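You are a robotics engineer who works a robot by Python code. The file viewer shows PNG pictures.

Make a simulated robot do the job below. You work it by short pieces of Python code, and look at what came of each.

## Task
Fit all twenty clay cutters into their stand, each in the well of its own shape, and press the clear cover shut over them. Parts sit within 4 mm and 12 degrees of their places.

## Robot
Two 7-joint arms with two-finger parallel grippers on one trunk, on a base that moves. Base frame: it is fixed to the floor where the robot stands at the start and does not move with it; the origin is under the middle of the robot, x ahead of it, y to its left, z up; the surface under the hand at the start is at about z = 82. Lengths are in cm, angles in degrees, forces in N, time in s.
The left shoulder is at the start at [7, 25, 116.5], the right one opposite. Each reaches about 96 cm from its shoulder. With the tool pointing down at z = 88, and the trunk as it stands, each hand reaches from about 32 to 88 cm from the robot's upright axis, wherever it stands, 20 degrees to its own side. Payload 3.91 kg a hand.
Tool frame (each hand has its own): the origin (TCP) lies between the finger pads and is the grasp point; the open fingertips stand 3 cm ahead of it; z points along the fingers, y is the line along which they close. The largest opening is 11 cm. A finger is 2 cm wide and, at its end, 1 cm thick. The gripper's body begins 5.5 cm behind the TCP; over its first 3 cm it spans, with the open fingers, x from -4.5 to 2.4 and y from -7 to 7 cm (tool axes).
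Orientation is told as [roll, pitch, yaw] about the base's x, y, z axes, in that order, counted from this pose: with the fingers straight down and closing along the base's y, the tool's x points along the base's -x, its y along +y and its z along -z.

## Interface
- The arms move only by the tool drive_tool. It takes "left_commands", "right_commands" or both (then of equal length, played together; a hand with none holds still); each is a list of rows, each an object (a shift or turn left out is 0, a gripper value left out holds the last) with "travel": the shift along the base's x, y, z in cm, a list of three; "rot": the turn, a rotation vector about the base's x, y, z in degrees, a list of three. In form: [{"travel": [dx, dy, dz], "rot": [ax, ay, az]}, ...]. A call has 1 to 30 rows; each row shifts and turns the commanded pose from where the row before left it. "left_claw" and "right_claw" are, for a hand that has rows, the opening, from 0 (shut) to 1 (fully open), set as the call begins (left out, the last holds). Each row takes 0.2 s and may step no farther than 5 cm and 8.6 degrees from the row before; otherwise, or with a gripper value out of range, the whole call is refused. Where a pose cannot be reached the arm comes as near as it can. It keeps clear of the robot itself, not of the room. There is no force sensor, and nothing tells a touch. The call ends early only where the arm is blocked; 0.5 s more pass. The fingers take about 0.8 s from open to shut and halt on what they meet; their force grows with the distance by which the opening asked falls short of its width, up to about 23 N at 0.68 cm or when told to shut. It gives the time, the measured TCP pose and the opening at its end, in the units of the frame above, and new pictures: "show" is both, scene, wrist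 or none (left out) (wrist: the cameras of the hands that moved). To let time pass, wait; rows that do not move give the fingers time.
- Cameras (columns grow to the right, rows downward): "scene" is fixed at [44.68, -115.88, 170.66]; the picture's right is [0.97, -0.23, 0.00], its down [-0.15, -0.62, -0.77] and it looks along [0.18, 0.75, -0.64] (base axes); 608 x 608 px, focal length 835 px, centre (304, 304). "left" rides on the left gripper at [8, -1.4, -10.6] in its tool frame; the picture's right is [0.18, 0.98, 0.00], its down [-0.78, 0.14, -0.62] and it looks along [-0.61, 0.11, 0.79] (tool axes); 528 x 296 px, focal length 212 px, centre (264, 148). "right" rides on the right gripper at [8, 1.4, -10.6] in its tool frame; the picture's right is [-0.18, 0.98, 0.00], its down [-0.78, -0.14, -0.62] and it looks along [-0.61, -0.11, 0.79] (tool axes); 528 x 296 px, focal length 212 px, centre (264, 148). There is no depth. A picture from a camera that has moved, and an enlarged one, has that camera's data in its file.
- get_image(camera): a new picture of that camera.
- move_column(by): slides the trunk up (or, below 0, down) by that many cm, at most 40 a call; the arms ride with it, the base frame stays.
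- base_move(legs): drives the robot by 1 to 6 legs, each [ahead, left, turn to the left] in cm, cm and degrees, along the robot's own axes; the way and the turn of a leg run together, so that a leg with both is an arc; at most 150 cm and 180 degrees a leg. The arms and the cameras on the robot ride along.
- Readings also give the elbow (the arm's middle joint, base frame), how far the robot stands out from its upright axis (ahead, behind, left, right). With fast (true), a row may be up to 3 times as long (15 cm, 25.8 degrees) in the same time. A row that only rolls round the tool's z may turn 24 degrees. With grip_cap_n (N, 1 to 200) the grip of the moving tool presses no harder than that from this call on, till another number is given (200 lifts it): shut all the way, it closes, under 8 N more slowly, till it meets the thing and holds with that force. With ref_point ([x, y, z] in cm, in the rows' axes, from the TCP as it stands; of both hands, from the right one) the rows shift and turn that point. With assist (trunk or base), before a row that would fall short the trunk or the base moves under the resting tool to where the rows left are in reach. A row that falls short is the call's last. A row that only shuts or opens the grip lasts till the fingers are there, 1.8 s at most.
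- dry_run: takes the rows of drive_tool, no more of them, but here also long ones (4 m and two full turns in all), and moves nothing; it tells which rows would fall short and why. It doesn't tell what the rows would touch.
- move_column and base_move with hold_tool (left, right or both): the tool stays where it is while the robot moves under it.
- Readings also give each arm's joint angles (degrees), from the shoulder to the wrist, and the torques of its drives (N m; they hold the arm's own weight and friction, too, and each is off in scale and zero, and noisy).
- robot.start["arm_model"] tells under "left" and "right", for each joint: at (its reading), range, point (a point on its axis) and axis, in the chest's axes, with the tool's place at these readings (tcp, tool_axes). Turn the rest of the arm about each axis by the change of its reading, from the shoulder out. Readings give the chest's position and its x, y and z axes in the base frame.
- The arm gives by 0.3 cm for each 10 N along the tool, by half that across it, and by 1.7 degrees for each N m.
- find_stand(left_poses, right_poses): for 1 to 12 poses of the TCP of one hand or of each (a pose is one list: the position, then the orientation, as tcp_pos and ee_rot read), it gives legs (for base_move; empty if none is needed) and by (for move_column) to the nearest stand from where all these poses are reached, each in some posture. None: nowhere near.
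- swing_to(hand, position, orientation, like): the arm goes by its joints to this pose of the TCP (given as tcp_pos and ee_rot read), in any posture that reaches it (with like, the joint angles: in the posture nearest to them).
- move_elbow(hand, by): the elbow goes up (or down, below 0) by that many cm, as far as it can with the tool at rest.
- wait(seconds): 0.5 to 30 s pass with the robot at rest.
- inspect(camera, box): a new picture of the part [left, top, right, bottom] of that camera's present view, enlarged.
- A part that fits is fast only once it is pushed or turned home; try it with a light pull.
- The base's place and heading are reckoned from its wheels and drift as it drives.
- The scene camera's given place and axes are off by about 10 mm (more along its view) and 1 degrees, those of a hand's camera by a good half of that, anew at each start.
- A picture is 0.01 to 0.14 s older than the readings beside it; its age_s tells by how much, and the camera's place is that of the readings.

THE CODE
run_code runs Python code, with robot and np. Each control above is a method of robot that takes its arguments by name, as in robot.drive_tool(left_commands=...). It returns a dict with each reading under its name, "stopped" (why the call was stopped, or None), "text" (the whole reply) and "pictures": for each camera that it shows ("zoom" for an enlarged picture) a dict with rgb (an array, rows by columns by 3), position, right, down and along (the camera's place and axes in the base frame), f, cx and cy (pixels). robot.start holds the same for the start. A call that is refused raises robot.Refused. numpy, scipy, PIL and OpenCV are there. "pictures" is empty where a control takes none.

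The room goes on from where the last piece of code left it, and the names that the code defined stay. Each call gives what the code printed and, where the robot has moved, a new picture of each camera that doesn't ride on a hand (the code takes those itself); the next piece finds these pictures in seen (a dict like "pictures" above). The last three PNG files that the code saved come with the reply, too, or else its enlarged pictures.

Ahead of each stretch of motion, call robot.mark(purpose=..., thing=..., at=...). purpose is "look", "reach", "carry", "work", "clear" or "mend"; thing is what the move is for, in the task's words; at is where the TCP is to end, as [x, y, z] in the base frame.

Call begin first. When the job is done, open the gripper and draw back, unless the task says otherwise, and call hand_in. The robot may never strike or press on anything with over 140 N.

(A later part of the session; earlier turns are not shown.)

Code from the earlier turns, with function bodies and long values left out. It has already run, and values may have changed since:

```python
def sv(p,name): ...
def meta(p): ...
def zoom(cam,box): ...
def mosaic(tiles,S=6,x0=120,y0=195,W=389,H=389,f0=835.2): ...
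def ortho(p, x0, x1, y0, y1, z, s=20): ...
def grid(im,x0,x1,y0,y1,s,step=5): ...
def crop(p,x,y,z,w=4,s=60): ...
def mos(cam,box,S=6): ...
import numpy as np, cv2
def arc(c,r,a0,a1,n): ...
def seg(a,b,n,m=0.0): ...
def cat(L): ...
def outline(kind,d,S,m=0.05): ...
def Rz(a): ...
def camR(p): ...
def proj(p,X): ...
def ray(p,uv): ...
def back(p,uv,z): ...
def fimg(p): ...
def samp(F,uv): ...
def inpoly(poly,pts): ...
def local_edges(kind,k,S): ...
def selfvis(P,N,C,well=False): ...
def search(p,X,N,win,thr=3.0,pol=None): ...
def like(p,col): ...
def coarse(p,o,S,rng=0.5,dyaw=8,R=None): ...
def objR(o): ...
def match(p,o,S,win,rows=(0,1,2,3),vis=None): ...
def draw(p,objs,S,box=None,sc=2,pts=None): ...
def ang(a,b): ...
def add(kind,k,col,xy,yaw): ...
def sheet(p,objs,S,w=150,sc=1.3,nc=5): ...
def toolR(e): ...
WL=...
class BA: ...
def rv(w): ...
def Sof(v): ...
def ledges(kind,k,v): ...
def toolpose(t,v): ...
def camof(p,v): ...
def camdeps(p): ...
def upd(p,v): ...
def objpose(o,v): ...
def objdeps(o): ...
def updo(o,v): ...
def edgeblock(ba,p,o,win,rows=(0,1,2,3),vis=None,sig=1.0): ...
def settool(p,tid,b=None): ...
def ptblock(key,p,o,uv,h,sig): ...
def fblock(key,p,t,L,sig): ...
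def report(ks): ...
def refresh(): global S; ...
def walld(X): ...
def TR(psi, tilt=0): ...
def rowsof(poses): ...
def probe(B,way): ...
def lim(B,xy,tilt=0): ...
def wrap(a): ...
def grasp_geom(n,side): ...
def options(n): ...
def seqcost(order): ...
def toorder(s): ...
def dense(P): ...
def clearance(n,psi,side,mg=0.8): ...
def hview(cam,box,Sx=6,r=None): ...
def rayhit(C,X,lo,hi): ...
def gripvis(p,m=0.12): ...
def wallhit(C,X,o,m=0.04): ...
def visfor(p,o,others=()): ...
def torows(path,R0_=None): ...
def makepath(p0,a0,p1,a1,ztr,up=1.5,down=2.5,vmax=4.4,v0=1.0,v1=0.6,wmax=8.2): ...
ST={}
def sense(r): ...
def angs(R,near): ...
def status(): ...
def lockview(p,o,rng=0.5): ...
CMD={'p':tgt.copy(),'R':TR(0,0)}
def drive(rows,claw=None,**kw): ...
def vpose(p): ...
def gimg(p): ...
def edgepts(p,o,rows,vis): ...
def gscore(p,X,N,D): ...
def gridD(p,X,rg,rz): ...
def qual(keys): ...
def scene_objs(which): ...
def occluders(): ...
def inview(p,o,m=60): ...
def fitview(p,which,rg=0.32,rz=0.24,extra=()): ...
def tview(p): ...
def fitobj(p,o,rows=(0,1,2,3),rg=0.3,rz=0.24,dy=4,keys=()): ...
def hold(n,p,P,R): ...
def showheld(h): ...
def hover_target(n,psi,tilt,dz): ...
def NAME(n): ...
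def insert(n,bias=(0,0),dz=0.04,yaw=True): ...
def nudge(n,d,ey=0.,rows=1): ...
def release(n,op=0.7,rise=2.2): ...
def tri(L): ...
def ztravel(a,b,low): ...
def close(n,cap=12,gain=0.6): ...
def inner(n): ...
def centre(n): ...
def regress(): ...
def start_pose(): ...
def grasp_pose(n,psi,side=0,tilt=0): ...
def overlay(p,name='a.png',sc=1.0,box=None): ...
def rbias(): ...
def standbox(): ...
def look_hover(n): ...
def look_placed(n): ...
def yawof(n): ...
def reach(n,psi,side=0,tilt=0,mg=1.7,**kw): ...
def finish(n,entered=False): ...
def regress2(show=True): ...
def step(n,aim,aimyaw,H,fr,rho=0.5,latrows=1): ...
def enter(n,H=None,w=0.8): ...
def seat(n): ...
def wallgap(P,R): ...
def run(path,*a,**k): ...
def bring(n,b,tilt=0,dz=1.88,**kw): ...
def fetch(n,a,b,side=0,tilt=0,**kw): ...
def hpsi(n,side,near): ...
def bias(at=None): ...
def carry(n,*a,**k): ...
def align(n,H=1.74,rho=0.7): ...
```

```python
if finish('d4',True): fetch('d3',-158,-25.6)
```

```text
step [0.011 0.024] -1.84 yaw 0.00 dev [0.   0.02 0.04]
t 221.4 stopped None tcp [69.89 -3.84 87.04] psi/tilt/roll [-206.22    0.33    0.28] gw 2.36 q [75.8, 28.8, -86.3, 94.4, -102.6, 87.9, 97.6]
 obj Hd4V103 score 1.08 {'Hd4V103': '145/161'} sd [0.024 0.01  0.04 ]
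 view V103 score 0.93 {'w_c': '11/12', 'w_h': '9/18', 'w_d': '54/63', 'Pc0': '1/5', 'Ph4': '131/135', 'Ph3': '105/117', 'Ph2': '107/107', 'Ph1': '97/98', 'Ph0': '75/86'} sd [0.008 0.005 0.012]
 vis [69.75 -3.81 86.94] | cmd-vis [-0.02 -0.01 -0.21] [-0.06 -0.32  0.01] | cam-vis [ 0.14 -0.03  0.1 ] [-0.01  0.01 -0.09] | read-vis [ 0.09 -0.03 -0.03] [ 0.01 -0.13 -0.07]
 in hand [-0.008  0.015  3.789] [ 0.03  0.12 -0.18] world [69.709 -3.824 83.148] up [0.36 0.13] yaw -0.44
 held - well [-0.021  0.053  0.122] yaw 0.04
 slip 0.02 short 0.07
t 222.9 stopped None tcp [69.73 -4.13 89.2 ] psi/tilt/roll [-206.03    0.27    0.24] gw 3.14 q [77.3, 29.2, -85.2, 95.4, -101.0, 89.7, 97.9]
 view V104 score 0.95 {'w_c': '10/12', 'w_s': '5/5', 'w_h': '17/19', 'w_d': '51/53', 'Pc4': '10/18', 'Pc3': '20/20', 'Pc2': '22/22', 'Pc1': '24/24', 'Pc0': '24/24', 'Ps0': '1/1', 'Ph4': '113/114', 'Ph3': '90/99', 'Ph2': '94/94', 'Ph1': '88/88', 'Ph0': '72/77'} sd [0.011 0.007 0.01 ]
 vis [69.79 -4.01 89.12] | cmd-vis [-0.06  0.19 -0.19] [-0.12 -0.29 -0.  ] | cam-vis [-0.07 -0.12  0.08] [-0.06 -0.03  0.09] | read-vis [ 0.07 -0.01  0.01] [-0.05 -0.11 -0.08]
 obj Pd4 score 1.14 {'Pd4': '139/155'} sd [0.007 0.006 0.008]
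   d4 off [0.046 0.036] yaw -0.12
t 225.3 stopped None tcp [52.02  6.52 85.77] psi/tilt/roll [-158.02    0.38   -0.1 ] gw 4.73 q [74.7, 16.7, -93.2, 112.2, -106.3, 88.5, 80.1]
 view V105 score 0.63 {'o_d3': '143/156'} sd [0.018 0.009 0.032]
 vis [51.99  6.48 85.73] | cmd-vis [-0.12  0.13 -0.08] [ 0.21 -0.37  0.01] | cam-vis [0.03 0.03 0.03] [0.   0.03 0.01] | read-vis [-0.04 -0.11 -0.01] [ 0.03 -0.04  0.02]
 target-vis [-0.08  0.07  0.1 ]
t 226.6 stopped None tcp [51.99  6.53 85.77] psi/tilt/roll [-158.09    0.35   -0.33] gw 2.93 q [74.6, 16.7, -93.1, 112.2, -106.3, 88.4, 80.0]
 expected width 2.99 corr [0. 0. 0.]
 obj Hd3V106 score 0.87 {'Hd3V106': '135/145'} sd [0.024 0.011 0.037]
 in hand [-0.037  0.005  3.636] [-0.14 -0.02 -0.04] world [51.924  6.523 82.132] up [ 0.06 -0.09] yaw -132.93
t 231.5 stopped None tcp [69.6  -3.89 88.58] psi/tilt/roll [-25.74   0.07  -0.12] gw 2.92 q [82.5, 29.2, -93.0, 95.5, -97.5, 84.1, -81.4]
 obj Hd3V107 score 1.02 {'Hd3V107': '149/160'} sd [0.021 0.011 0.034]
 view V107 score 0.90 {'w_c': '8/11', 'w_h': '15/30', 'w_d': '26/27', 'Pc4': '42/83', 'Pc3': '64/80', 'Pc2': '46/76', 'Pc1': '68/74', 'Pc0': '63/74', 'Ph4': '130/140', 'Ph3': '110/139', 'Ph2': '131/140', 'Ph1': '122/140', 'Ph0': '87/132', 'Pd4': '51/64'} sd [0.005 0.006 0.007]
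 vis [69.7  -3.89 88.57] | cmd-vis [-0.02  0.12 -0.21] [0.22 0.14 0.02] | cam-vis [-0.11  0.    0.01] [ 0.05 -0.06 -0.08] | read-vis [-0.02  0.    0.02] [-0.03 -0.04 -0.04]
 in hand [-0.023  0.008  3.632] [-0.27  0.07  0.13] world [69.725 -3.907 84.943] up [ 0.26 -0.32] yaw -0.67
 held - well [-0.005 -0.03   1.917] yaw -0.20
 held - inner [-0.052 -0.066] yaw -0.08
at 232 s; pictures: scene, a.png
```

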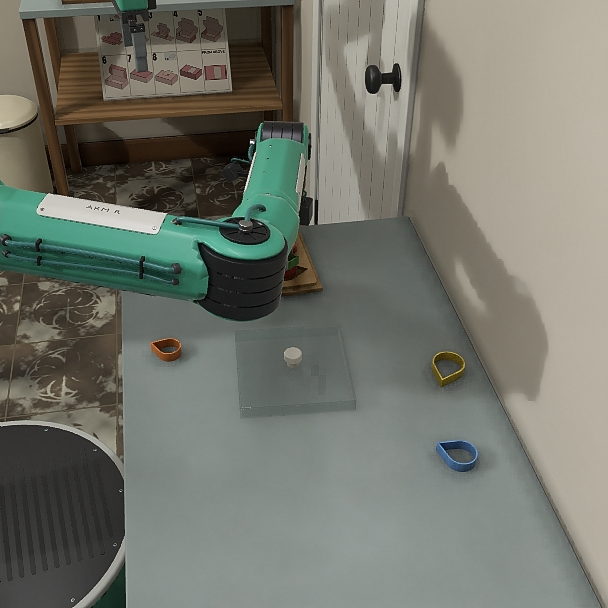

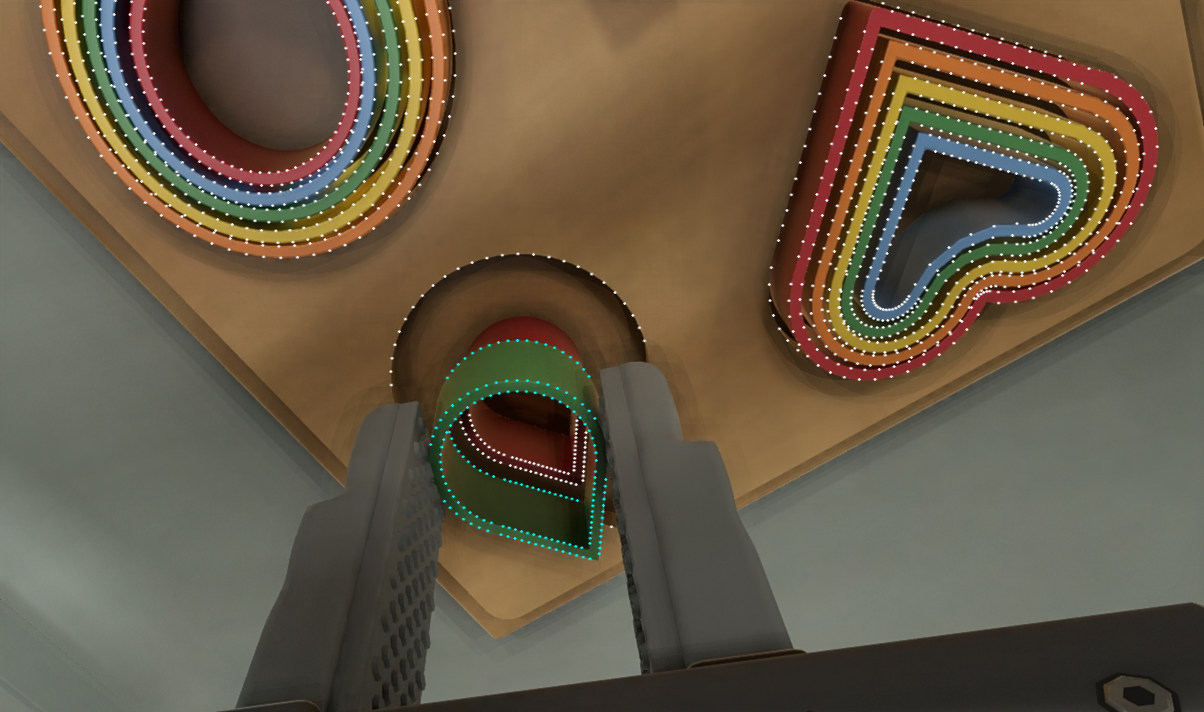

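```python
if finish('d3'): fetch('d2',-20,-172.8)
```

```text
step [0.03  0.036] -0.8 yaw 0.00 dev [ 0.02  0.04 -0.03]
t 232.8 stopped None tcp [69.67 -3.85 87.88] psi/tilt/roll [-25.81   0.24  -0.26] gw 2.92 q [81.9, 28.9, -93.3, 95.2, -98.0, 83.6, -81.3]
 obj Hd3V108 score 0.99 {'Hd3V108': '141/158'} sd [0.021 0.012 0.034]
 view V108 score 0.93 {'w_c': '8/10', 'w_h': '14/32', 'w_d': '24/25', 'Pc4': '40/86', 'Pc3': '61/82', 'Pc2': '40/79', 'Pc1': '68/78', 'Pc0': '63/74', 'Ph4': '131/140', 'Ph3': '113/140', 'Ph2': '129/140', 'Ph1': '125/140', 'Ph0': '91/133', 'Pd4': '73/74'} sd [0.004 0.005 0.006]
 vis [69.71 -3.78 87.87] | cmd-vis [ 0.    0.04 -0.31] [0.29 0.2  0.02] | cam-vis [-0.05 -0.07  0.  ] [-0.08 -0.08 -0.15] | read-vis [-0.07  0.01 -0.17] [ 0.04  0.02 -0.04]
 in hand [-0.019  0.009  3.617] [-0.29  0.03 -0.05] world [69.733 -3.8   84.257] up [ 0.16 -0.25] yaw -0.50
 held - well [0.003 0.077 1.231] yaw -0.02
 slip 0.01 short 0.13
 step [-0.026 -0.052] -1.11 yaw 0.00 dev [ 0.03 -0.03 -0.1 ]
t 233.9 stopped None tcp [69.62 -3.72 86.7 ] psi/tilt/roll [-25.72   0.12  -0.16] gw 2.92 q [81.1, 28.7, -93.7, 94.6, -98.8, 82.7, -81.5]
 obj Hd3V109 score 0.94 {'Hd3V109': '134/146'} sd [0.022 0.013 0.033]
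 view V109 score 0.93 {'w_c': '8/11', 'w_h': '9/32', 'w_d': '34/35', 'Pc4': '38/85', 'Pc3': '60/83', 'Pc2': '41/79', 'Pc1': '68/78', 'Pc0': '65/74', 'Ph4': '131/140', 'Ph3': '111/139', 'Ph2': '124/140', 'Ph1': '125/140', 'Ph0': '80/132', 'Pd4': '103/134'} sd [0.003 0.003 0.005]
 vis [69.78 -3.78 86.76] | cmd-vis [-0.09 -0.01 -0.3 ] [0.22 0.23 0.03] | cam-vis [-0.16  0.07 -0.06] [-0.01  0.01 -0.05] | read-vis [-0.08 -0.06 -0.02] [ 0.05 -0.   -0.03]
 in hand [-0.02   0.017  3.606] [-0.55 -0.15 -0.16] world [69.805 -3.789 83.151] up [-0.13 -0.48] yaw -0.39
 held - well [0.075 0.088 0.124] yaw 0.08
 slip 0.01 short 0.07
t 235.5 stopped None tcp [69.69 -3.8  88.97] psi/tilt/roll [-25.81   0.22  -0.3 ] gw 3.73 q [83.3, 29.1, -93.6, 95.6, -96.8, 83.8, -81.2]
 view V110 score 0.95 {'w_c': '8/11', 'w_h': '12/30', 'w_d': '49/50', 'Pc4': '36/83', 'Pc3': '64/80', 'Pc2': '44/76', 'Pc1': '65/74', 'Pc0': '65/74', 'Ph4': '130/140', 'Ph3': '117/140', 'Ph2': '130/140', 'Ph1': '123/140', 'Ph0': '91/134'} sd [0.005 0.006 0.006]
 vis [69.69 -3.84 88.87] | cmd-vis [-0.    0.05 -0.22] [0.33 0.28 0.05] | cam-vis [-0.    0.05  0.09] [-0.06  0.03 -0.12] | read-vis [-0.03 -0.04  0.05] [ 0.08  0.1  -0.01]
 obj Pd3 score 1.14 {'Pd3': '144/153'} sd [0.006 0.006 0.007]
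 obj Pd4 score 1.22 {'Pd4': '127/135'} sd [0.006 0.006 0.009]
   d3 off [0.025 0.09 ] yaw -0.00
   d4 off [0.058 0.025] yaw 0.30
t 238.4 stopped None tcp [ 48.59 -18.18  85.95] psi/tilt/roll [-19.8    0.32   0.13] gw 5.31 q [78.3, 57.3, -100.1, 137.7, -109.6, 81.5, -71.7]
 view V111 score 0.90 {'o_d2': '174/174'} sd [0.013 0.01  0.027]
 vis [ 48.59 -18.14  85.89] | cmd-vis [-0.09  0.06 -0.28] [ 0.17  0.3  -0.2 ] | cam-vis [ 0.   -0.04  0.06] [0.02 0.   0.  ] | read-vis [ 0.02 -0.08  0.13] [0.04 0.12 0.  ]
 target-vis [-0.06  0.   -0.06]
t 239.7 stopped None tcp [ 48.74 -18.24  85.84] psi/tilt/roll [-19.86   0.06  -0.  ] gw 3.52 q [78.3, 57.2, -100.0, 137.6, -109.3, 81.6, -71.7]
 expected width 3.59 corr [0. 0. 0.]
 obj Hd2V112 score 1.13 {'Hd2V112': '144/156'} sd [0.024 0.008 0.037]
 in hand [0.083 0.008 3.812] [-0.16 -0.07 -0.08] world [ 48.664 -18.206  82.026] up [ 0.17 -0.11] yaw 152.31
t 245.4 stopped None tcp [69.74 -3.73 88.61] psi/tilt/roll [-172.64    0.31    0.11] gw 3.52 q [79.1, 29.0, -88.2, 95.3, -99.8, 87.5, 64.9]
 obj Hd2V113 score 1.10 {'Hd2V113': '128/137'} sd [0.022 0.007 0.033]
 view V113 score 0.91 {'w_c': '8/20', 'w_s': '6/9', 'w_h': '29/39', 'w_d': '37/38', 'Pc4': '39/48', 'Pc3': '49/49', 'Pc2': '51/51', 'Pc1': '53/53', 'Pc0': '42/44', 'Ps4': '19/19', 'Ps3': '30/32', 'Ps2': '33/37', 'Ps1': '39/39', 'Ps0': '35/40', 'Ph4': '123/140', 'Ph3': '109/140', 'Ph2': '132/140', 'Ph1': '130/140', 'Ph0': '108/132', 'Pd4': '78/96', 'Pd3': '30/40'} sd [0.005 0.004 0.006]
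 vis [69.65 -3.8  88.58] | cmd-vis [-0.03  0.04 -0.08] [-0.09 -0.27 -0.09] | cam-vis [0.08 0.07 0.03] [-0.09  0.06 -0.06] | read-vis [ 0.01  0.02 -0.06] [-0.08  0.06  0.18]
 in hand [0.096 0.016 3.782] [-0.34  0.16 -0.16] world [69.737 -3.808 84.795] up [-0.29  0.23] yaw -0.32
 held - well [0.007 0.069 1.769] yaw 0.16
 held - inner [-0.018 -0.021] yaw 0.16
at 245 s; pictures: scene, a.png
```

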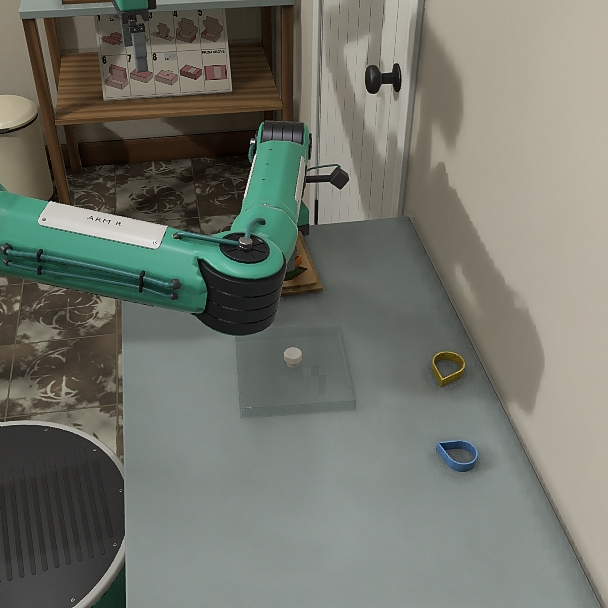

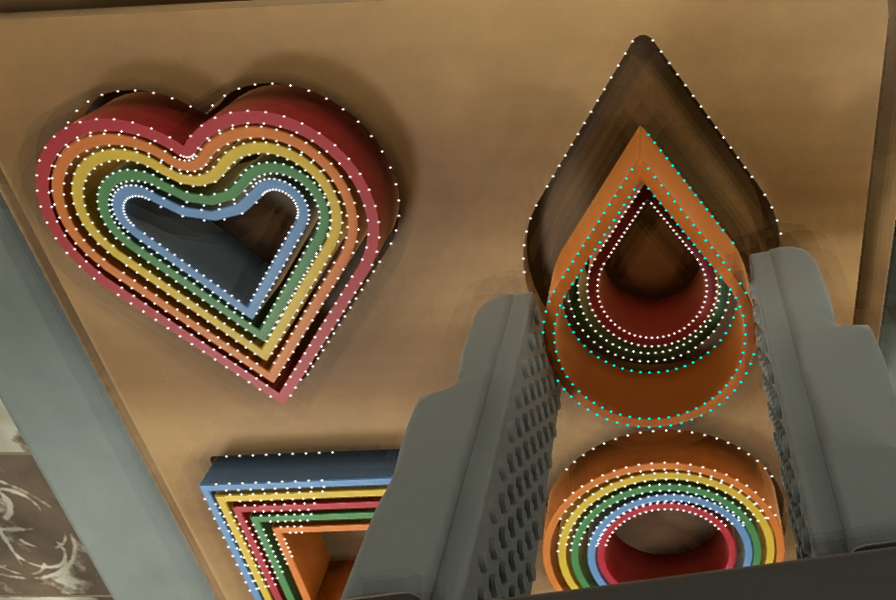

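```python
ok=finish('d2')
for psi in (-235,-245,-252):
    tg,w=grasp_pose('d1',psi); print(psi,wallgap(tg,TR(psi,0)))
```

```text
step [0.009 0.008] -0.75 yaw 0.00 dev [ 0.01 -0.01  0.12]
t 246.7 stopped None tcp [69.68 -3.67 87.95] psi/tilt/roll [-172.6     0.34    0.13] gw 3.52 q [78.6, 28.8, -88.5, 95.0, -100.3, 87.0, 64.8]
 obj Hd2V114 score 1.06 {'Hd2V114': '122/136'} sd [0.022 0.008 0.033]
 view V114 score 0.92 {'w_c': '7/19', 'w_s': '4/9', 'w_h': '26/38', 'w_d': '34/36', 'Pc4': '22/28', 'Pc3': '32/32', 'Pc2': '39/39', 'Pc1': '43/43', 'Pc0': '41/42', 'Ps4': '15/15', 'Ps3': '25/27', 'Ps2': '30/32', 'Ps1': '34/34', 'Ps0': '29/35', 'Ph4': '126/140', 'Ph3': '109/140', 'Ph2': '133/140', 'Ph1': '127/140', 'Ph0': '104/134', 'Pd4': '70/101', 'Pd3': '60/69'} sd [0.004 0.003 0.006]
 vis [69.68 -3.71 87.97] | cmd-vis [-0.05 -0.04 -0.22] [-0.08 -0.25 -0.1 ] | cam-vis [-0.    0.04 -0.01] [-0.1   0.12 -0.03] | read-vis [-0.12 -0.01 -0.01] [-0.07  0.08  0.17]
 in hand [0.091 0.017 3.787] [-0.5   0.37 -0.01] world [69.763 -3.722 84.179] up [-0.54  0.37] yaw -0.45
 held - well [0.033 0.155 1.153] yaw 0.03
 slip 0.01 short 0.05
 step [-0.022 -0.086] -1.09 yaw 0.00 dev [-0.01 -0.08 -0.02]
t 247.8 stopped None tcp [69.84 -3.84 87.  ] psi/tilt/roll [-172.46    0.25    0.08] gw 3.52 q [77.8, 28.8, -88.9, 94.5, -101.0, 86.1, 64.5]
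 obj Hd2V115 score 0.92 {'Hd2V115': '123/136'} sd [0.026 0.009 0.035]
 view V115 score 0.92 {'w_c': '16/19', 'w_s': '2/9', 'w_h': '27/37', 'w_d': '45/46', 'Pc1': '14/14', 'Pc0': '23/24', 'Ps4': '7/7', 'Ps3': '14/16', 'Ps2': '18/21', 'Ps1': '24/24', 'Ps0': '21/25', 'Ph4': '122/140', 'Ph3': '106/140', 'Ph2': '129/140', 'Ph1': '124/140', 'Ph0': '96/134', 'Pd4': '65/133', 'Pd3': '51/133'} sd [0.005 0.003 0.007]
 vis [69.75 -3.82 86.86] | cmd-vis [-0.14 -0.02 -0.21] [ 0.01 -0.29 -0.11] | cam-vis [ 0.08 -0.02  0.14] [ 0.05 -0.01  0.09] | read-vis [-0.04  0.02  0.13] [0.02 0.03 0.16]
 in hand [0.084 0.015 3.794] [-0.35  0.03 -0.08] world [69.824 -3.83  83.07 ] up [-0.13  0.35] yaw -0.37
 held - well [0.093 0.047 0.043] yaw 0.11
 slip 0.02 short -0.01
t 249.4 stopped None tcp [69.65 -3.82 89.11] psi/tilt/roll [-172.5     0.25    0.18] gw 4.24 q [79.4, 29.1, -87.9, 95.5, -99.5, 88.0, 64.9]
 view V116 score 0.97 {'w_c': '21/31', 'w_s': '8/8', 'w_h': '29/37', 'w_d': '62/64', 'Pc4': '45/60', 'Pc3': '57/59', 'Pc2': '57/61', 'Pc1': '60/61', 'Pc0': '57/62', 'Ps4': '2/2', 'Ps3': '15/16', 'Ps2': '20/24', 'Ps1': '29/29', 'Ps0': '30/34', 'Ph4': '125/140', 'Ph3': '110/140', 'Ph2': '132/140', 'Ph1': '128/140', 'Ph0': '107/132'} sd [0.006 0.005 0.007]
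 vis [69.63 -3.84 89.05] | cmd-vis [-0.01 -0.   -0.19] [-0.06 -0.26 -0.11] | cam-vis [0.02 0.01 0.06] [-0.12  0.01  0.05] | read-vis [-0.02  0.04  0.11] [-0.05  0.07  0.15]
 obj Pd2 score 1.12 {'Pd2': '116/137'} sd [0.006 0.006 0.005]
 obj Pd3 score 1.19 {'Pd3': '119/136'} sd [0.006 0.006 0.006]
 obj Pd4 score 1.19 {'Pd4': '130/136'} sd [0.006 0.006 0.008]
   d2 off [0.083 0.021] yaw 0.16
   d3 off [0.05  0.059] yaw 0.44
   d4 off [0.04  0.026] yaw -0.18
-235 {'bbox': 3.1, 'body': 3.8, 'wrist': 3.6, 'cam': 2.7}
-245 {'bbox': 2.8, 'body': 3.6, 'wrist': 3.6, 'cam': 4.1}
-252 {'bbox': 2.7, 'body': 3.6, 'wrist': 3.6, 'cam': 5.2}
at 249 s; pictures: scene, a.png
```

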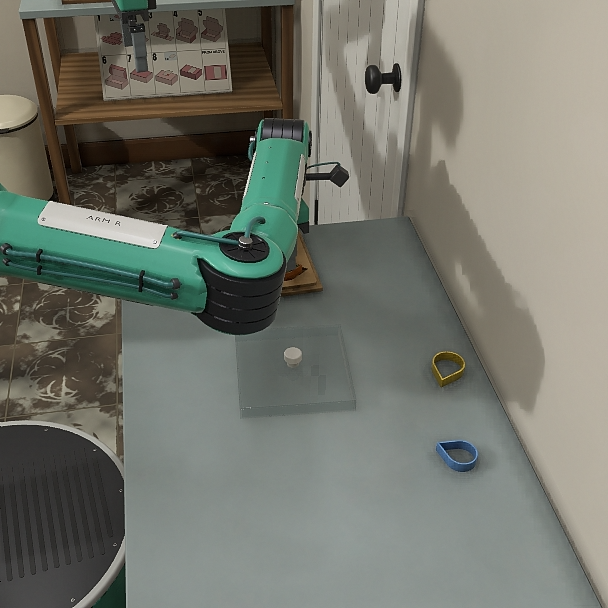

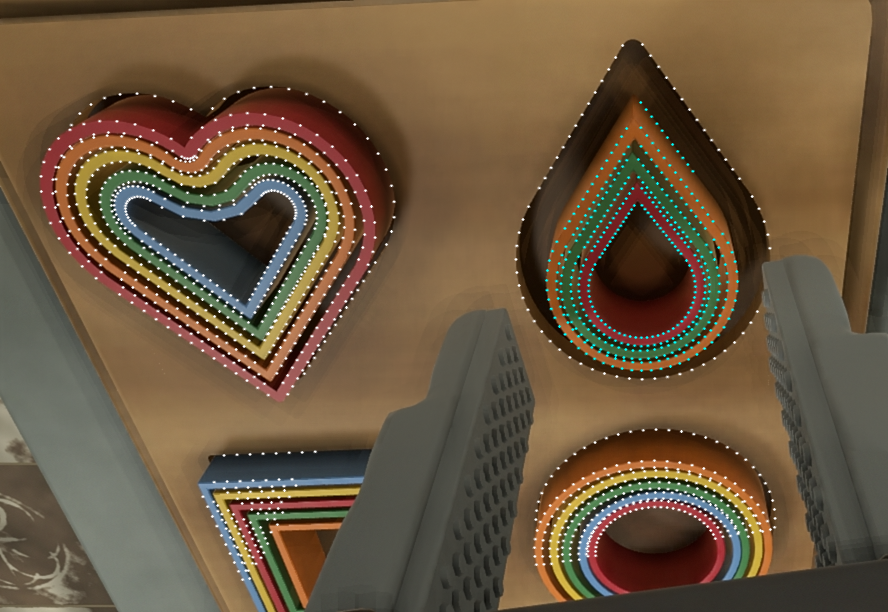

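```python
def plan_carry(n,psi,tilt=0,dz=1.88,**kw):
    tg,psi=hover_target(n,psi,tilt,dz); io,iy=inner(n); tg[:2]+=0.7*io; s=CMD['p']-bias(WL[n[0]]['pos'])
    if np.linalg.norm(s-ST['vp'])>0.45: s=ST['vp']
    pth=makepath(s,ST['a'],tg+[0,0,1.2],(psi,tilt),ztravel(s,tg,91.8),**{'up':2.2,'down':0.8,'v1':0.55,'wmax':8.45,**kw})
    return pth+[(tg+[0,0,z],psi,tilt) for z in (0.75,0.4,0.15,0)],tg
def gaps(pth): return [min(v for k,v in wallgap(p_,TR(a_,b_)).items() if k!='bbox') for p_,a_,b_ in pth]
reach('d1',-248); assert np.abs(ST['tg']-ST['vp']).max()<0.45
close('d1'); pth,tg=plan_carry('d1',-27); print(len(pth),gaps(pth)); print(np.array([[*p_,a_] for p_,a_,b_ in pth]).round(1)[[0,1,2,3,4,6,8,12,16,20,24,27,28,29,30,31,32,-1]])
```

```text
t 253.8 stopped None tcp [ 84.16 -47.78  85.91] psi/tilt/roll [-247.87    0.23    0.15] gw 5.84 q [75.7, 52.7, -82.3, 57.2, -95.1, 82.1, 78.0]
 view V117 score 0.80 {'o_d1': '160/175'} sd [0.009 0.013 0.024]
 vis [ 84.11 -47.84  85.92] | cmd-vis [-0.01 -0.08 -0.29] [-0.25 -0.36 -0.14] | cam-vis [ 0.04  0.06 -0.01] [-0.03 -0.01  0.02] | read-vis [ 0.03 -0.06  0.  ] [ 0.09 -0.13 -0.01]
 target-vis [ 0.04 -0.1  -0.09]
t 255.0 stopped None tcp [ 84.15 -47.83  85.91] psi/tilt/roll [-247.82    0.21    0.08] gw 4.14 q [75.6, 52.6, -82.3, 57.0, -95.1, 82.0, 78.0]
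 expected width 4.19 corr [0. 0. 0.]
 obj Hd1V118 score 1.04 {'Hd1V118': '151/167'} sd [0.021 0.01  0.032]
 in hand [0.099 0.014 3.792] [-0.1   0.02 -0.1 ] world [ 84.166 -47.912  82.115] up [-0.    0.08] yaw 138.38
34 [3.6, 3.6, 3.7, 3.0, 2.7, 2.5, 2.6, 2.8, 3.3, 4.0, 4.3, 4.7, 5.4, 6.3, 7.5, 8.9, 10.4, 12.2, 14.1, 14.8, 15.4, 16.2, 16.8, 17.5, 18.1, 18.9, 19.5, 20.2, 20.5, 20.5, 20.5, 20.5, 20.5, 20.5]
[[  84.2  -47.9   85.8 -248. ]
 [  84.2  -47.9   87.3 -248. ]
 [  84.1  -47.7   89.2 -242.4]
 [  83.7  -46.6   90.6 -234. ]
 [  83.2  -45.    91.4 -225.6]
 [  82.1  -41.6   91.8 -208.9]
 [  81.   -38.1   91.8 -192.1]
 [  78.7  -31.1   91.8 -158.6]
 [  76.4  -24.1   91.8 -125. ]
 [  74.2  -17.1   91.8  -91.5]
 [  71.9  -10.1   91.8  -57.9]
 [  70.2   -5.    91.4  -33. ]
 [  69.9   -3.9   90.7  -26.8]
 [  69.9   -3.9   89.9  -26.7]
 [  69.9   -3.9   89.4  -26.7]
 [  69.9   -3.9   89.1  -26.7]
 [  69.9   -3.9   88.8  -26.7]
 [  69.9   -3.9   88.7  -26.7]]
at 255 s; pictures: scene, 1094_zoom.png, 1095_zoom.png, 1096_zoom.png
```

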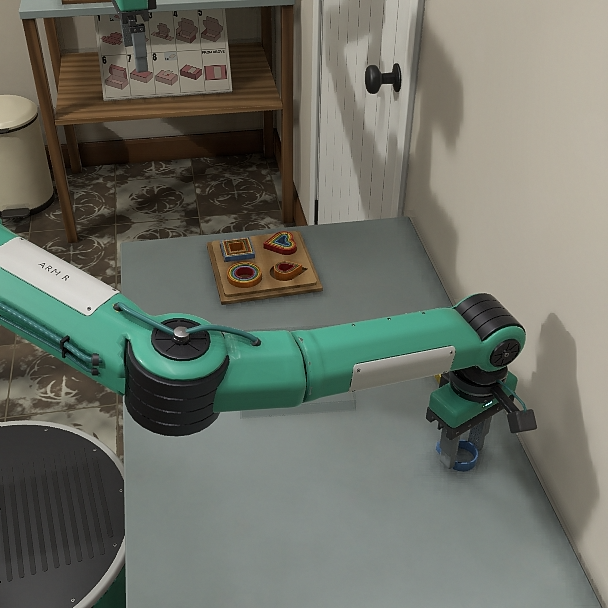

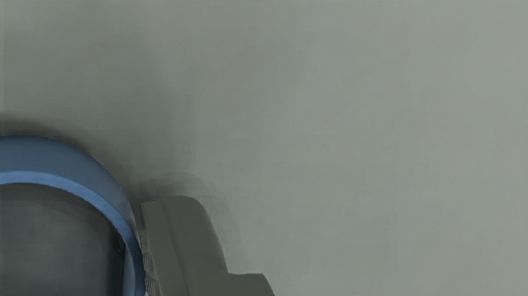

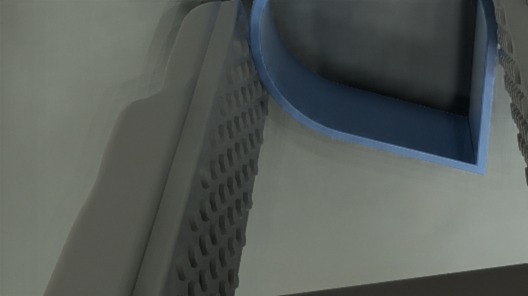

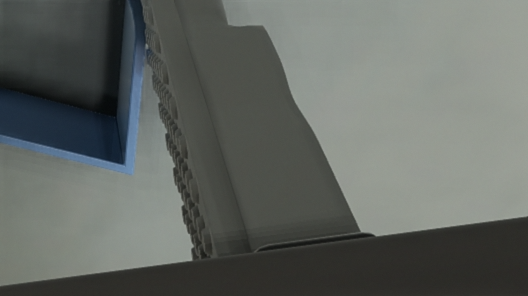

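```python
def go_carry(n,pth,tg,dz=1.88):
    robot.mark(purpose='carry',thing=NAME(n),at=[float(x) for x in tg-[0,0,dz]])
    if len(pth)>31:
        k=min(31,len(pth)-4); run(pth[:k],None,ST['vR']); run(pth[k-1:])
    else: run(pth,None,ST['vR'])
    look_hover(n); io,iy=inner(n); print(' held - inner',(ST['e'][:2]-io).round(3),'yaw %.2f'%(ST['ey']-iy))
go_carry('d1',pth,tg)
```

```text
t 261.8 stopped None tcp [69.74 -3.79 89.82] psi/tilt/roll [-26.77   0.19   0.02] gw 4.14 q [82.4, 29.3, -90.6, 95.9, -97.4, 86.3, -80.4]
t 262.9 stopped None tcp [69.81 -3.91 88.49] psi/tilt/roll [-26.7    0.21  -0.1 ] gw 4.14 q [81.5, 29.2, -91.1, 95.4, -98.2, 85.4, -80.6]
 obj Hd1V119 score 1.15 {'Hd1V119': '151/162'} sd [0.019 0.01  0.029]
 view V119 score 0.88 {'w_c': '8/10', 'w_h': '7/25', 'w_d': '37/39', 'Pc4': '40/82', 'Pc3': '62/79', 'Pc2': '42/75', 'Pc1': '63/75', 'Pc0': '62/74', 'Ph4': '131/140', 'Ph3': '115/139', 'Ph2': '132/140', 'Ph1': '123/139', 'Ph0': '93/129', 'Pd4': '82/107', 'Pd3': '95/102', 'Pd2': '68/83'} sd [0.004 0.005 0.005]
 vis [69.83 -3.88 88.56] | cmd-vis [-0.01 -0.01 -0.06] [-0.03  0.18 -0.05] | cam-vis [-0.03 -0.03 -0.07] [-0.08  0.01 -0.04] | read-vis [-0.02 -0.02  0.11] [ 0.15  0.02 -0.03]
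 in hand [0.103 0.017 3.79 ] [-0.17  0.01  0.06] world [69.758 -3.825 84.766] up [ 0.09 -0.04] yaw -0.63
 held - well [0.028 0.052 1.74 ] yaw -0.15
 held - inner [-0.055  0.031] yaw -0.31
at 263 s; pictures: scene, a.png
```

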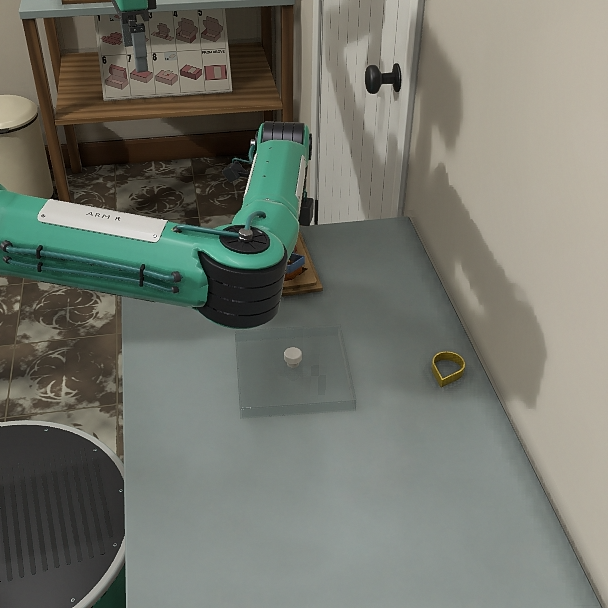

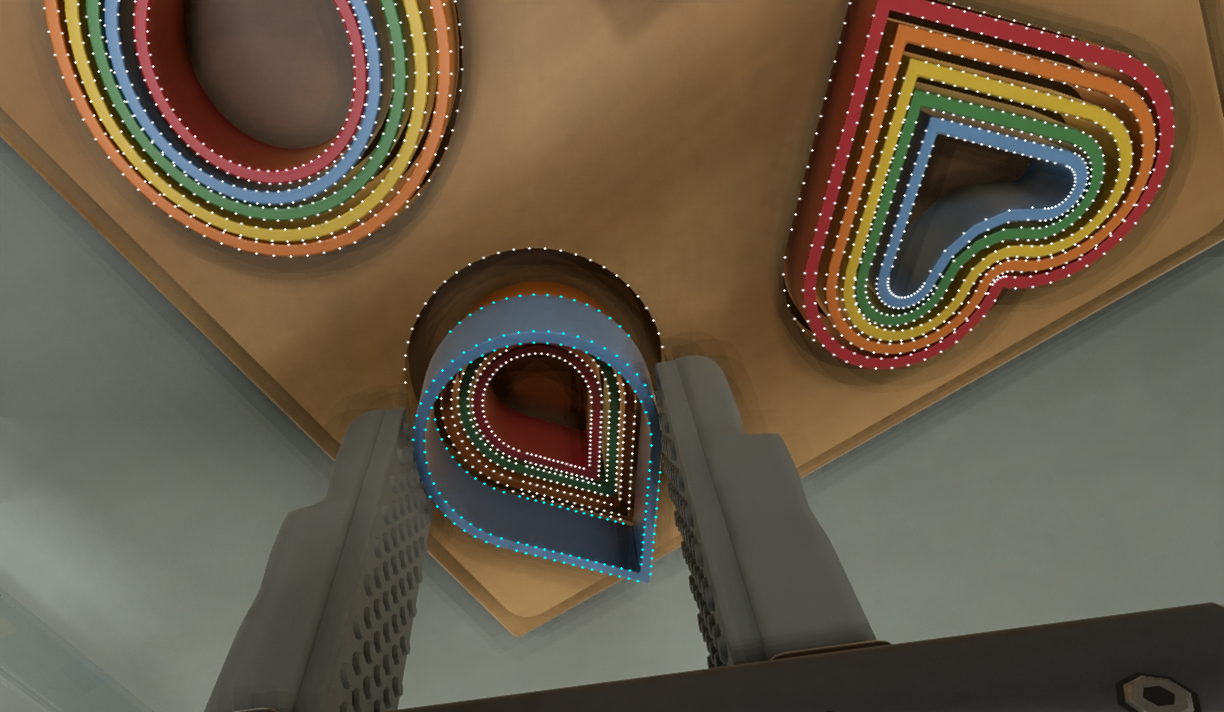

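```python
ok=finish('d1')
for psi,ti in ((19,12),(22,12),(25,12),(28,12)):
    tg,w=grasp_pose('d0',psi,0,ti); P=[(ST['vp'],ST['vR']),(tg+[0,0,6],TR(psi,ti)),(tg,TR(psi,ti))]
    print(psi,ti,wallgap(tg,TR(psi,ti)),robot.dry_run(right_commands=rowsof(P))['text'][:130])
```

```text
step [ 0.022 -0.017] -0.73 yaw 0.28 dev [ 0.03 -0.03  0.12]
t 264.2 stopped None tcp [69.76 -3.74 87.9 ] psi/tilt/roll [-26.2    0.13  -0.01] gw 4.14 q [81.0, 29.1, -91.4, 95.1, -98.7, 84.9, -81.3]
 obj Hd1V120 score 1.12 {'Hd1V120': '127/150'} sd [0.02  0.01  0.029]
 view V120 score 0.91 {'w_c': '8/11', 'w_h': '8/29', 'w_d': '23/24', 'Pc4': '38/81', 'Pc3': '59/80', 'Pc2': '45/77', 'Pc1': '61/75', 'Pc0': '59/74', 'Ph4': '132/140', 'Ph3': '115/138', 'Ph2': '130/140', 'Ph1': '123/140', 'Ph0': '88/132', 'Pd4': '83/136', 'Pd3': '108/117', 'Pd2': '75/97'} sd [0.004 0.004 0.005]
 vis [69.81 -3.87 87.89] | cmd-vis [ 0.04 -0.04 -0.12] [-0.01  0.15 -0.31] | cam-vis [-0.05  0.14  0.01] [ 0.05  0.01 -0.07] | read-vis [ 0.02 -0.06  0.05] [-0.02  0.08 -0.07]
 in hand [0.102 0.017 3.788] [-0.14 -0.02 -0.02] world [69.732 -3.822 84.099] up [0.1  0.02] yaw -0.02
 held - well [0.002 0.055 1.072] yaw 0.46
 slip 0.00 short -0.03
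 step [-0.048 -0.017] -1.06 yaw -0.46 dev [ 0.07 -0.05  0.06]
t 265.4 stopped None tcp [69.78 -3.97 86.75] psi/tilt/roll [-26.74   0.08  -0.13] gw 4.14 q [80.2, 29.1, -91.8, 94.8, -99.4, 84.2, -81.0]
 obj Hd1V121 score 1.17 {'Hd1V121': '143/160'} sd [0.019 0.01  0.028]
 view V121 score 0.90 {'w_c': '8/11', 'w_h': '2/22', 'w_d': '23/24', 'Pc4': '40/84', 'Pc3': '58/81', 'Pc2': '41/78', 'Pc1': '65/77', 'Pc0': '58/74', 'Ph4': '131/140', 'Ph3': '113/138', 'Ph2': '129/140', 'Ph1': '116/140', 'Ph0': '84/133', 'Pd4': '107/136', 'Pd3': '117/131', 'Pd2': '36/96'} sd [0.003 0.003 0.005]
 vis [69.8  -3.98 86.81] | cmd-vis [-0.    0.05 -0.1 ] [-0.05 -0.04 -0.27] | cam-vis [-0.02  0.01 -0.06] [-0.07 -0.09 -0.1 ] | read-vis [ 0.01 -0.03 -0.02] [-0.1  -0.2  -0.06]
 in hand [0.101 0.018 3.78 ] [-0.27 -0.27 -0.19] world [69.715 -3.927 83.03 ] up [ 0.02 -0.02] yaw -0.36
 held - well [-0.016 -0.05   0.004] yaw 0.12
 slip 0.01 short -0.05
t 267.0 stopped None tcp [69.77 -3.92 89.05] psi/tilt/roll [-26.71   0.31  -0.15] gw 4.84 q [81.8, 29.3, -90.8, 95.7, -98.0, 86.0, -80.6]
 view V122 score 0.94 {'w_c': '7/11', 'w_h': '9/23', 'w_d': '36/43', 'Pc4': '37/80', 'Pc3': '63/77', 'Pc2': '42/74', 'Pc1': '63/74', 'Pc0': '59/71', 'Ph4': '132/140', 'Ph3': '116/139', 'Ph2': '132/140', 'Ph1': '122/139', 'Ph0': '90/128'} sd [0.007 0.007 0.008]
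 vis [69.82 -3.95 88.97] | cmd-vis [-0.02  0.02 -0.06] [ 0.13  0.21 -0.25] | cam-vis [-0.05  0.03  0.08] [-0.01 -0.04 -0.05] | read-vis [-0.06 -0.07  0.03] [ 0.13 -0.09 -0.04]
 obj Pd1 score 1.27 {'Pd1': '148/152'} sd [0.006 0.006 0.005]
 obj Pd2 score 1.28 {'Pd2': '131/135'} sd [0.006 0.006 0.006]
 obj Pd3 score 1.22 {'Pd3': '122/135'} sd [0.006 0.006 0.007]
 obj Pd4 score 1.21 {'Pd4': '125/135'} sd [0.006 0.006 0.009]
   d1 off [ 0.012 -0.053] yaw 0.11
   d2 off [ 0.061 -0.028] yaw 0.09
   d3 off [0.062 0.057] yaw 0.89
   d4 off [0.056 0.024] yaw 0.33
19 12 {'bbox': 1.2, 'body': 3.0, 'wrist': 4.2, 'cam': 13.3} every row is in reach
22 12 {'bbox': 1.0, 'body': 3.0, 'wrist': 4.1, 'cam': 13.1} right hand would fall short: row 2 (row 2: joint 7 at its end (1 is at the shoulder); short by 4.8 cm and 1.0 degrees; another pos
25 12 {'bbox': 0.7, 'body': 2.9, 'wrist': 4.0, 'cam': 12.9} right hand would fall short: row 1, 2 (row 1: joint 7 at its end (1 is at the shoulder); short by 1.3 cm and 2.0 degrees; another 
28 12 {'bbox': 0.5, 'body': 2.6, 'wrist': 3.9, 'cam': 12.6} right hand would fall short: row 1, 2 (row 1: joint 7 at its end (1 is at the shoulder); short by 2.3 cm and 4.0 degrees; another
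at 267 s; pictures: scene, a.png
```

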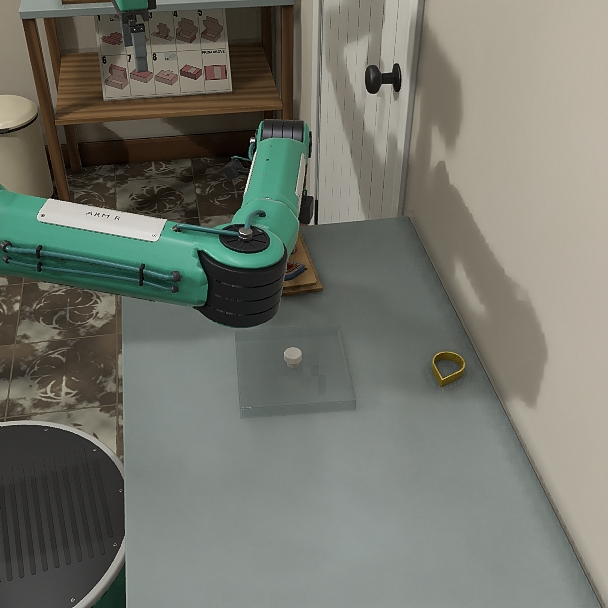

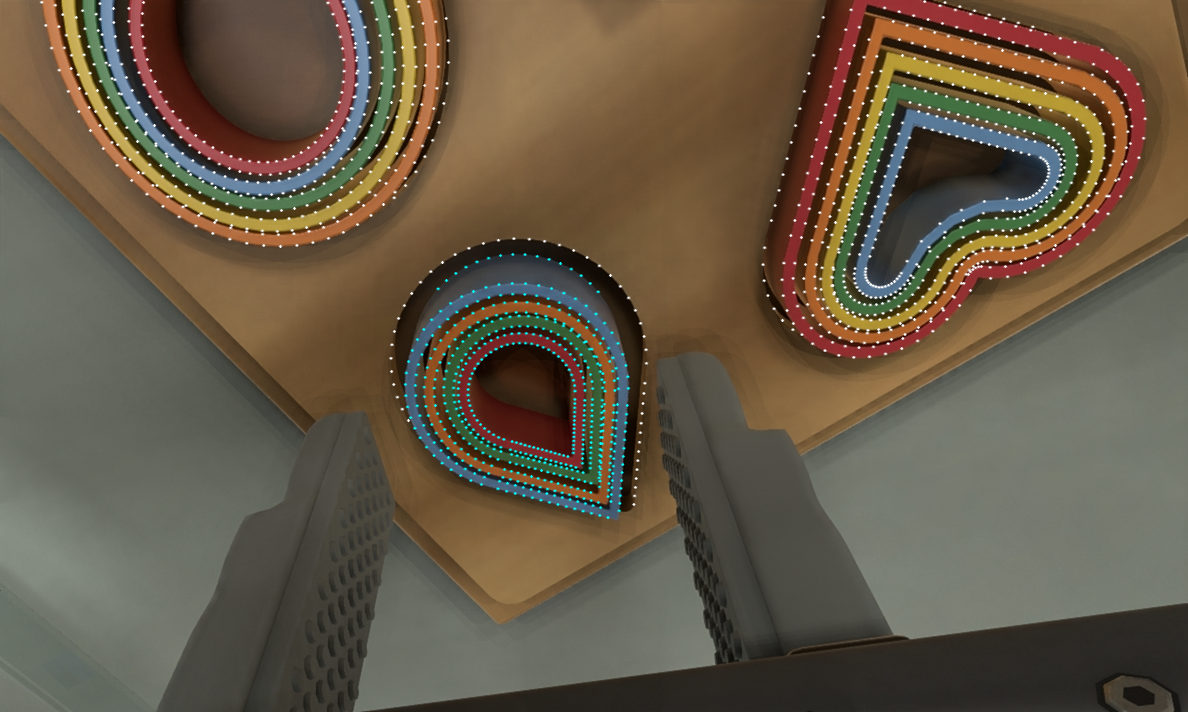

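```python
ST['dbg']=True
reach('d0',17.5,0,12); assert np.abs(ST['tg']-ST['vp']).max()<0.45
close('d0'); ST['dbg']=False
pth,tg=plan_carry('d0',-217,12,wmax=8.4); print(len(pth),gaps(pth)); print(np.array([[*p_,a_] for p_,a_,b_ in pth]).round(1)[[0,1,2,3,4,6,8,12,16,20,24,27,28,29,30,31,32,-1]])
print(robot.dry_run(right_commands=rowsof([(q,TR(a,b)) for q,a,b in pth[::2]]))['text'])
```

```text
t 270.7 stopped None tcp [ 88.19 -31.32  86.03] psi/tilt/roll [17.37 12.2  -0.15] gw 6.44 q [79.4, 45.3, -89.5, 67.9, -97.1, 68.6, -167.7]
 view V123 score 0.88 {'o_d0': '161/192'} sd [0.016 0.01  0.021]
 vis [ 88.22 -31.37  85.98] | cmd-vis [ 0.07  0.02 -0.19] [0.2  0.32 0.06] | cam-vis [-0.03  0.05  0.05] [ 0.02  0.07 -0.  ] | read-vis [-0.03  0.11  0.12] [-0.02  0.06 -0.01]
 target-vis [ 0.09  0.   -0.04]
t 272.2 stopped None tcp [ 88.21 -31.36  85.93] psi/tilt/roll [17.42 12.48  0.05] gw 4.76 q [79.3, 45.4, -89.4, 67.9, -97.0, 68.3, -167.9]
 expected width 4.79 corr [0. 0. 0.]
 obj Hd0V124 score 1.14 {'Hd0V124': '153/172'} sd [0.017 0.008 0.03 ]
 in hand [0.198 0.019 4.003] [0.22 0.3  0.44] world [ 88.841 -31.133  81.983] up [ 0.11 -0.09] yaw -125.61
36 [3.1, 3.1, 3.2, 3.8, 4.6, 5.0, 5.5, 6.0, 6.3, 6.5, 6.7, 7.1, 7.6, 8.2, 9.0, 9.3, 9.4, 9.6, 8.8, 8.2, 7.8, 7.6, 7.7, 8.1, 8.7, 9.7, 10.7, 11.5, 12.5, 13.8, 15.1, 15.1, 15.1, 15.1, 15.1, 15.1]
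[[  88.3  -31.4   85.9   17.5]
 [  88.3  -31.4   87.4   17.5]
 [  88.3  -31.3   88.9   12.2]
 [  88.   -30.8   90.     4. ]
 [  87.5  -30.1   90.8   -4.2]
 [  86.2  -28.2   91.5  -20.6]
 [  84.9  -26.2   91.8  -37. ]
 [  82.2  -22.2   91.8  -69.9]
 [  79.5  -18.1   91.8 -102.7]
 [  76.8  -14.1   91.8 -135.5]
 [  74.1  -10.1   91.8 -168.3]
 [  72.1   -7.1   91.7 -193. ]
 [  71.5   -6.1   91.6 -201.2]
 [  70.8   -5.1   91.4 -209.4]
 [  70.3   -4.3   90.9 -217.4]
 [  70.3   -4.3   90.1 -217.4]
 [  70.3   -4.3   89.6 -217.4]
 [  70.3   -4.3   88.9 -217.4]]
every row is in reach
at 272 s; pictures: scene, c.png, b.png
```

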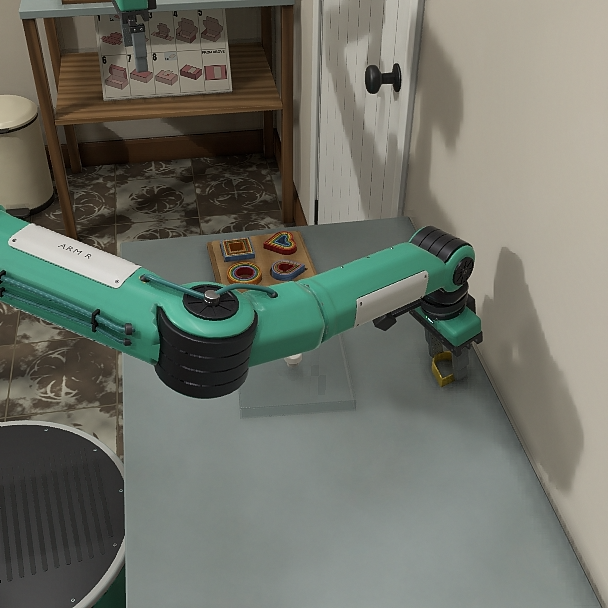

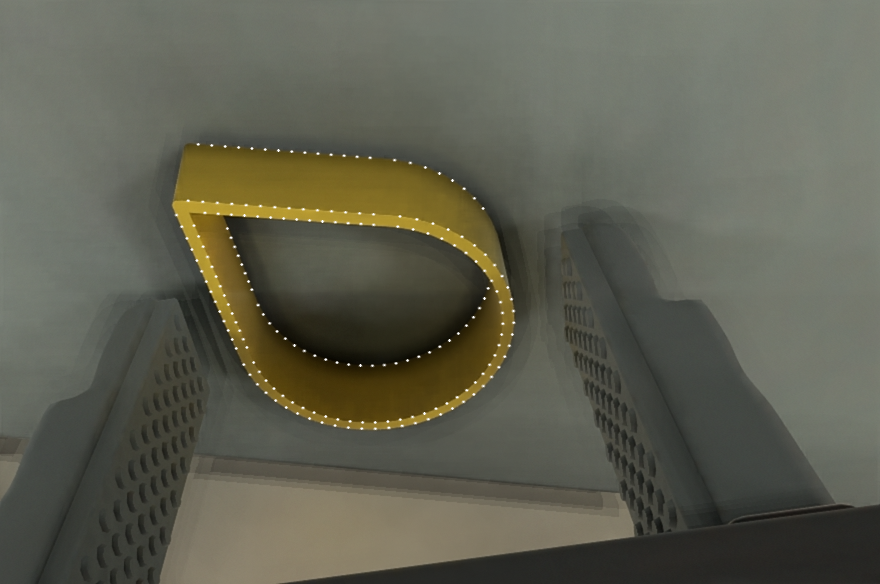

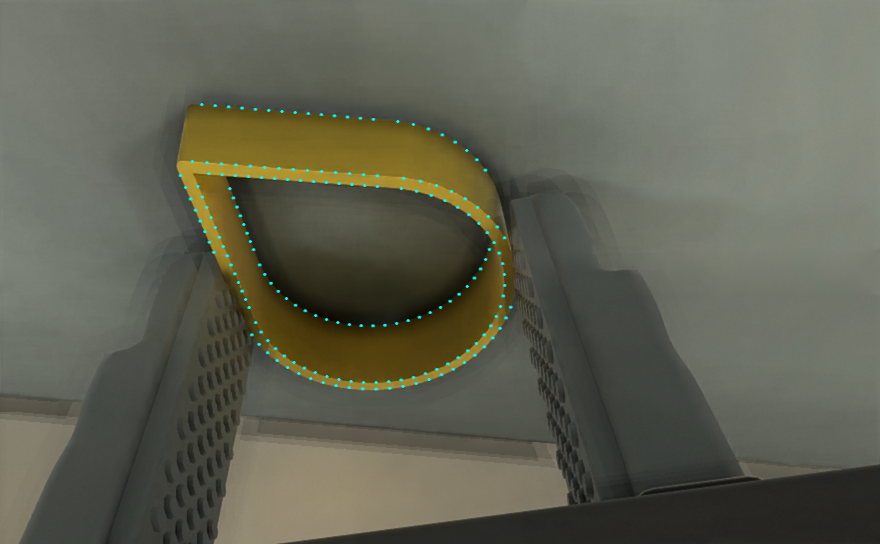

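```python
go_carry('d0',pth,tg)
```

```text
t 279.3 stopped None tcp [70.39 -4.01 90.68] psi/tilt/roll [-217.21   12.23    0.13] gw 4.76 q [75.2, 29.9, -79.1, 90.0, -90.9, 90.8, 102.2]
t 280.6 stopped None tcp [70.2  -4.21 88.78] psi/tilt/roll [-217.3    12.2     0.19] gw 4.76 q [73.7, 30.0, -79.8, 89.9, -92.2, 89.3, 101.8]
 obj Hd0V125 score 1.17 {'Hd0V125': '174/180'} sd [0.016 0.008 0.028]
 view V125 score 0.93 {'w_c': '2/2', 'w_s': '28/28', 'w_h': '18/20', 'w_d': '35/36', 'Pc4': '13/23', 'Pc3': '29/29', 'Pc2': '37/37', 'Pc1': '41/41', 'Pc0': '44/44', 'Ps4': '3/3', 'Ps3': '14/14', 'Ps2': '22/22', 'Ps1': '30/30', 'Ps0': '36/36', 'Ph3': '5/5', 'Ph2': '23/23', 'Ph1': '38/38', 'Ph0': '42/44', 'Pd4': '65/89', 'Pd3': '66/81', 'Pd2': '63/71', 'Pd1': '60/67'} sd [0.005 0.004 0.007]
 vis [70.21 -4.15 88.74] | cmd-vis [ 0.02 -0.11 -0.03] [-0.04 -0.29 -0.28] | cam-vis [-0.01 -0.05  0.04] [-0.05 -0.09 -0.05] | read-vis [-0.02  0.   -0.04] [-0.13 -0.03  0.01]
 in hand [0.219 0.021 3.992] [0.29 0.47 0.52] world [69.684 -3.797 84.795] up [-0.21  0.44] yaw -0.37
 held - well [-0.047  0.08   1.768] yaw 0.10
 held - inner [-0.059  0.134] yaw -0.01
at 281 s; pictures: scene, a.png
```

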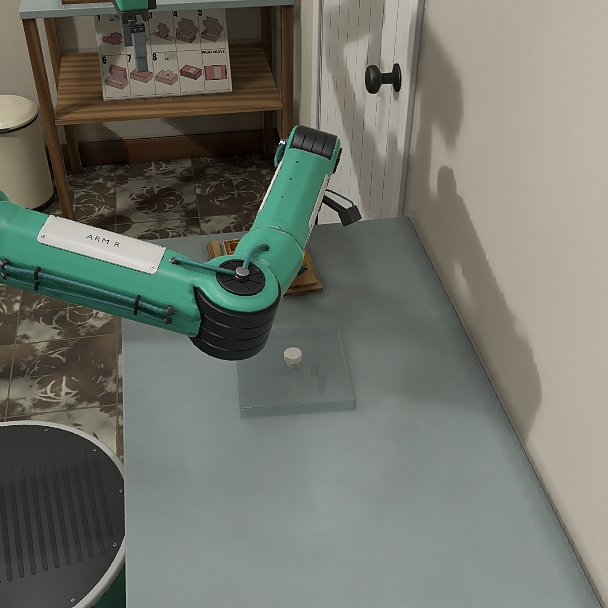

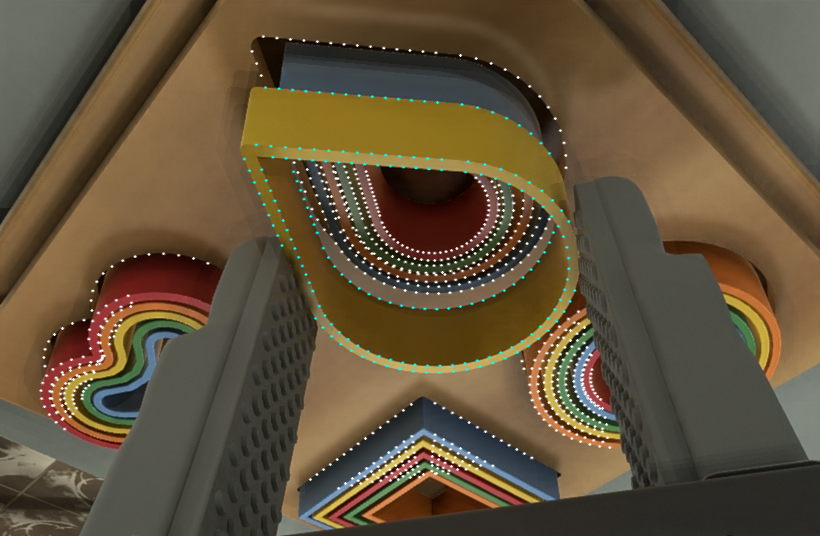

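```python
align('d0',1.73,0.55)
```

```text
step [ 0.035 -0.064] -0.11 yaw 0.00 dev [ 0.04 -0.12  0.1 ]
t 281.2 stopped None tcp [70.37 -4.07 88.65] psi/tilt/roll [-217.31   12.21    0.14] gw 4.76 q [73.7, 29.9, -79.8, 89.7, -92.2, 89.3, 101.7]
 obj Hd0V126 score 1.17 {'Hd0V126': '175/180'} sd [0.017 0.008 0.028]
 view V126 score 0.93 {'w_c': '3/3', 'w_s': '29/29', 'w_h': '18/19', 'w_d': '37/37', 'Pc4': '7/16', 'Pc3': '25/25', 'Pc2': '35/35', 'Pc1': '39/39', 'Pc0': '42/42', 'Ps3': '10/10', 'Ps2': '19/19', 'Ps1': '26/26', 'Ps0': '33/33', 'Ph2': '16/16', 'Ph1': '30/30', 'Ph0': '34/37', 'Pd4': '63/90', 'Pd3': '69/81', 'Pd2': '62/72', 'Pd1': '53/63'} sd [0.005 0.004 0.007]
 vis [70.28 -4.09 88.64] | cmd-vis [-0.01 -0.25 -0.04] [-0.05 -0.3  -0.27] | cam-vis [0.09 0.02 0.  ] [-0.   -0.12 -0.06] | read-vis [ 0.06  0.01 -0.08] [-0.06 -0.1  -0.11]
 in hand [0.221 0.02  3.988] [0.29 0.5  0.54] world [69.752 -3.731 84.699] up [-0.22  0.45] yaw -0.40
 held - well [0.022 0.146 1.673] yaw 0.08
 slip 0.00 short -0.06
 held - inner [0.01  0.199] yaw -0.03
at 281 s; pictures: scene, a.png
```

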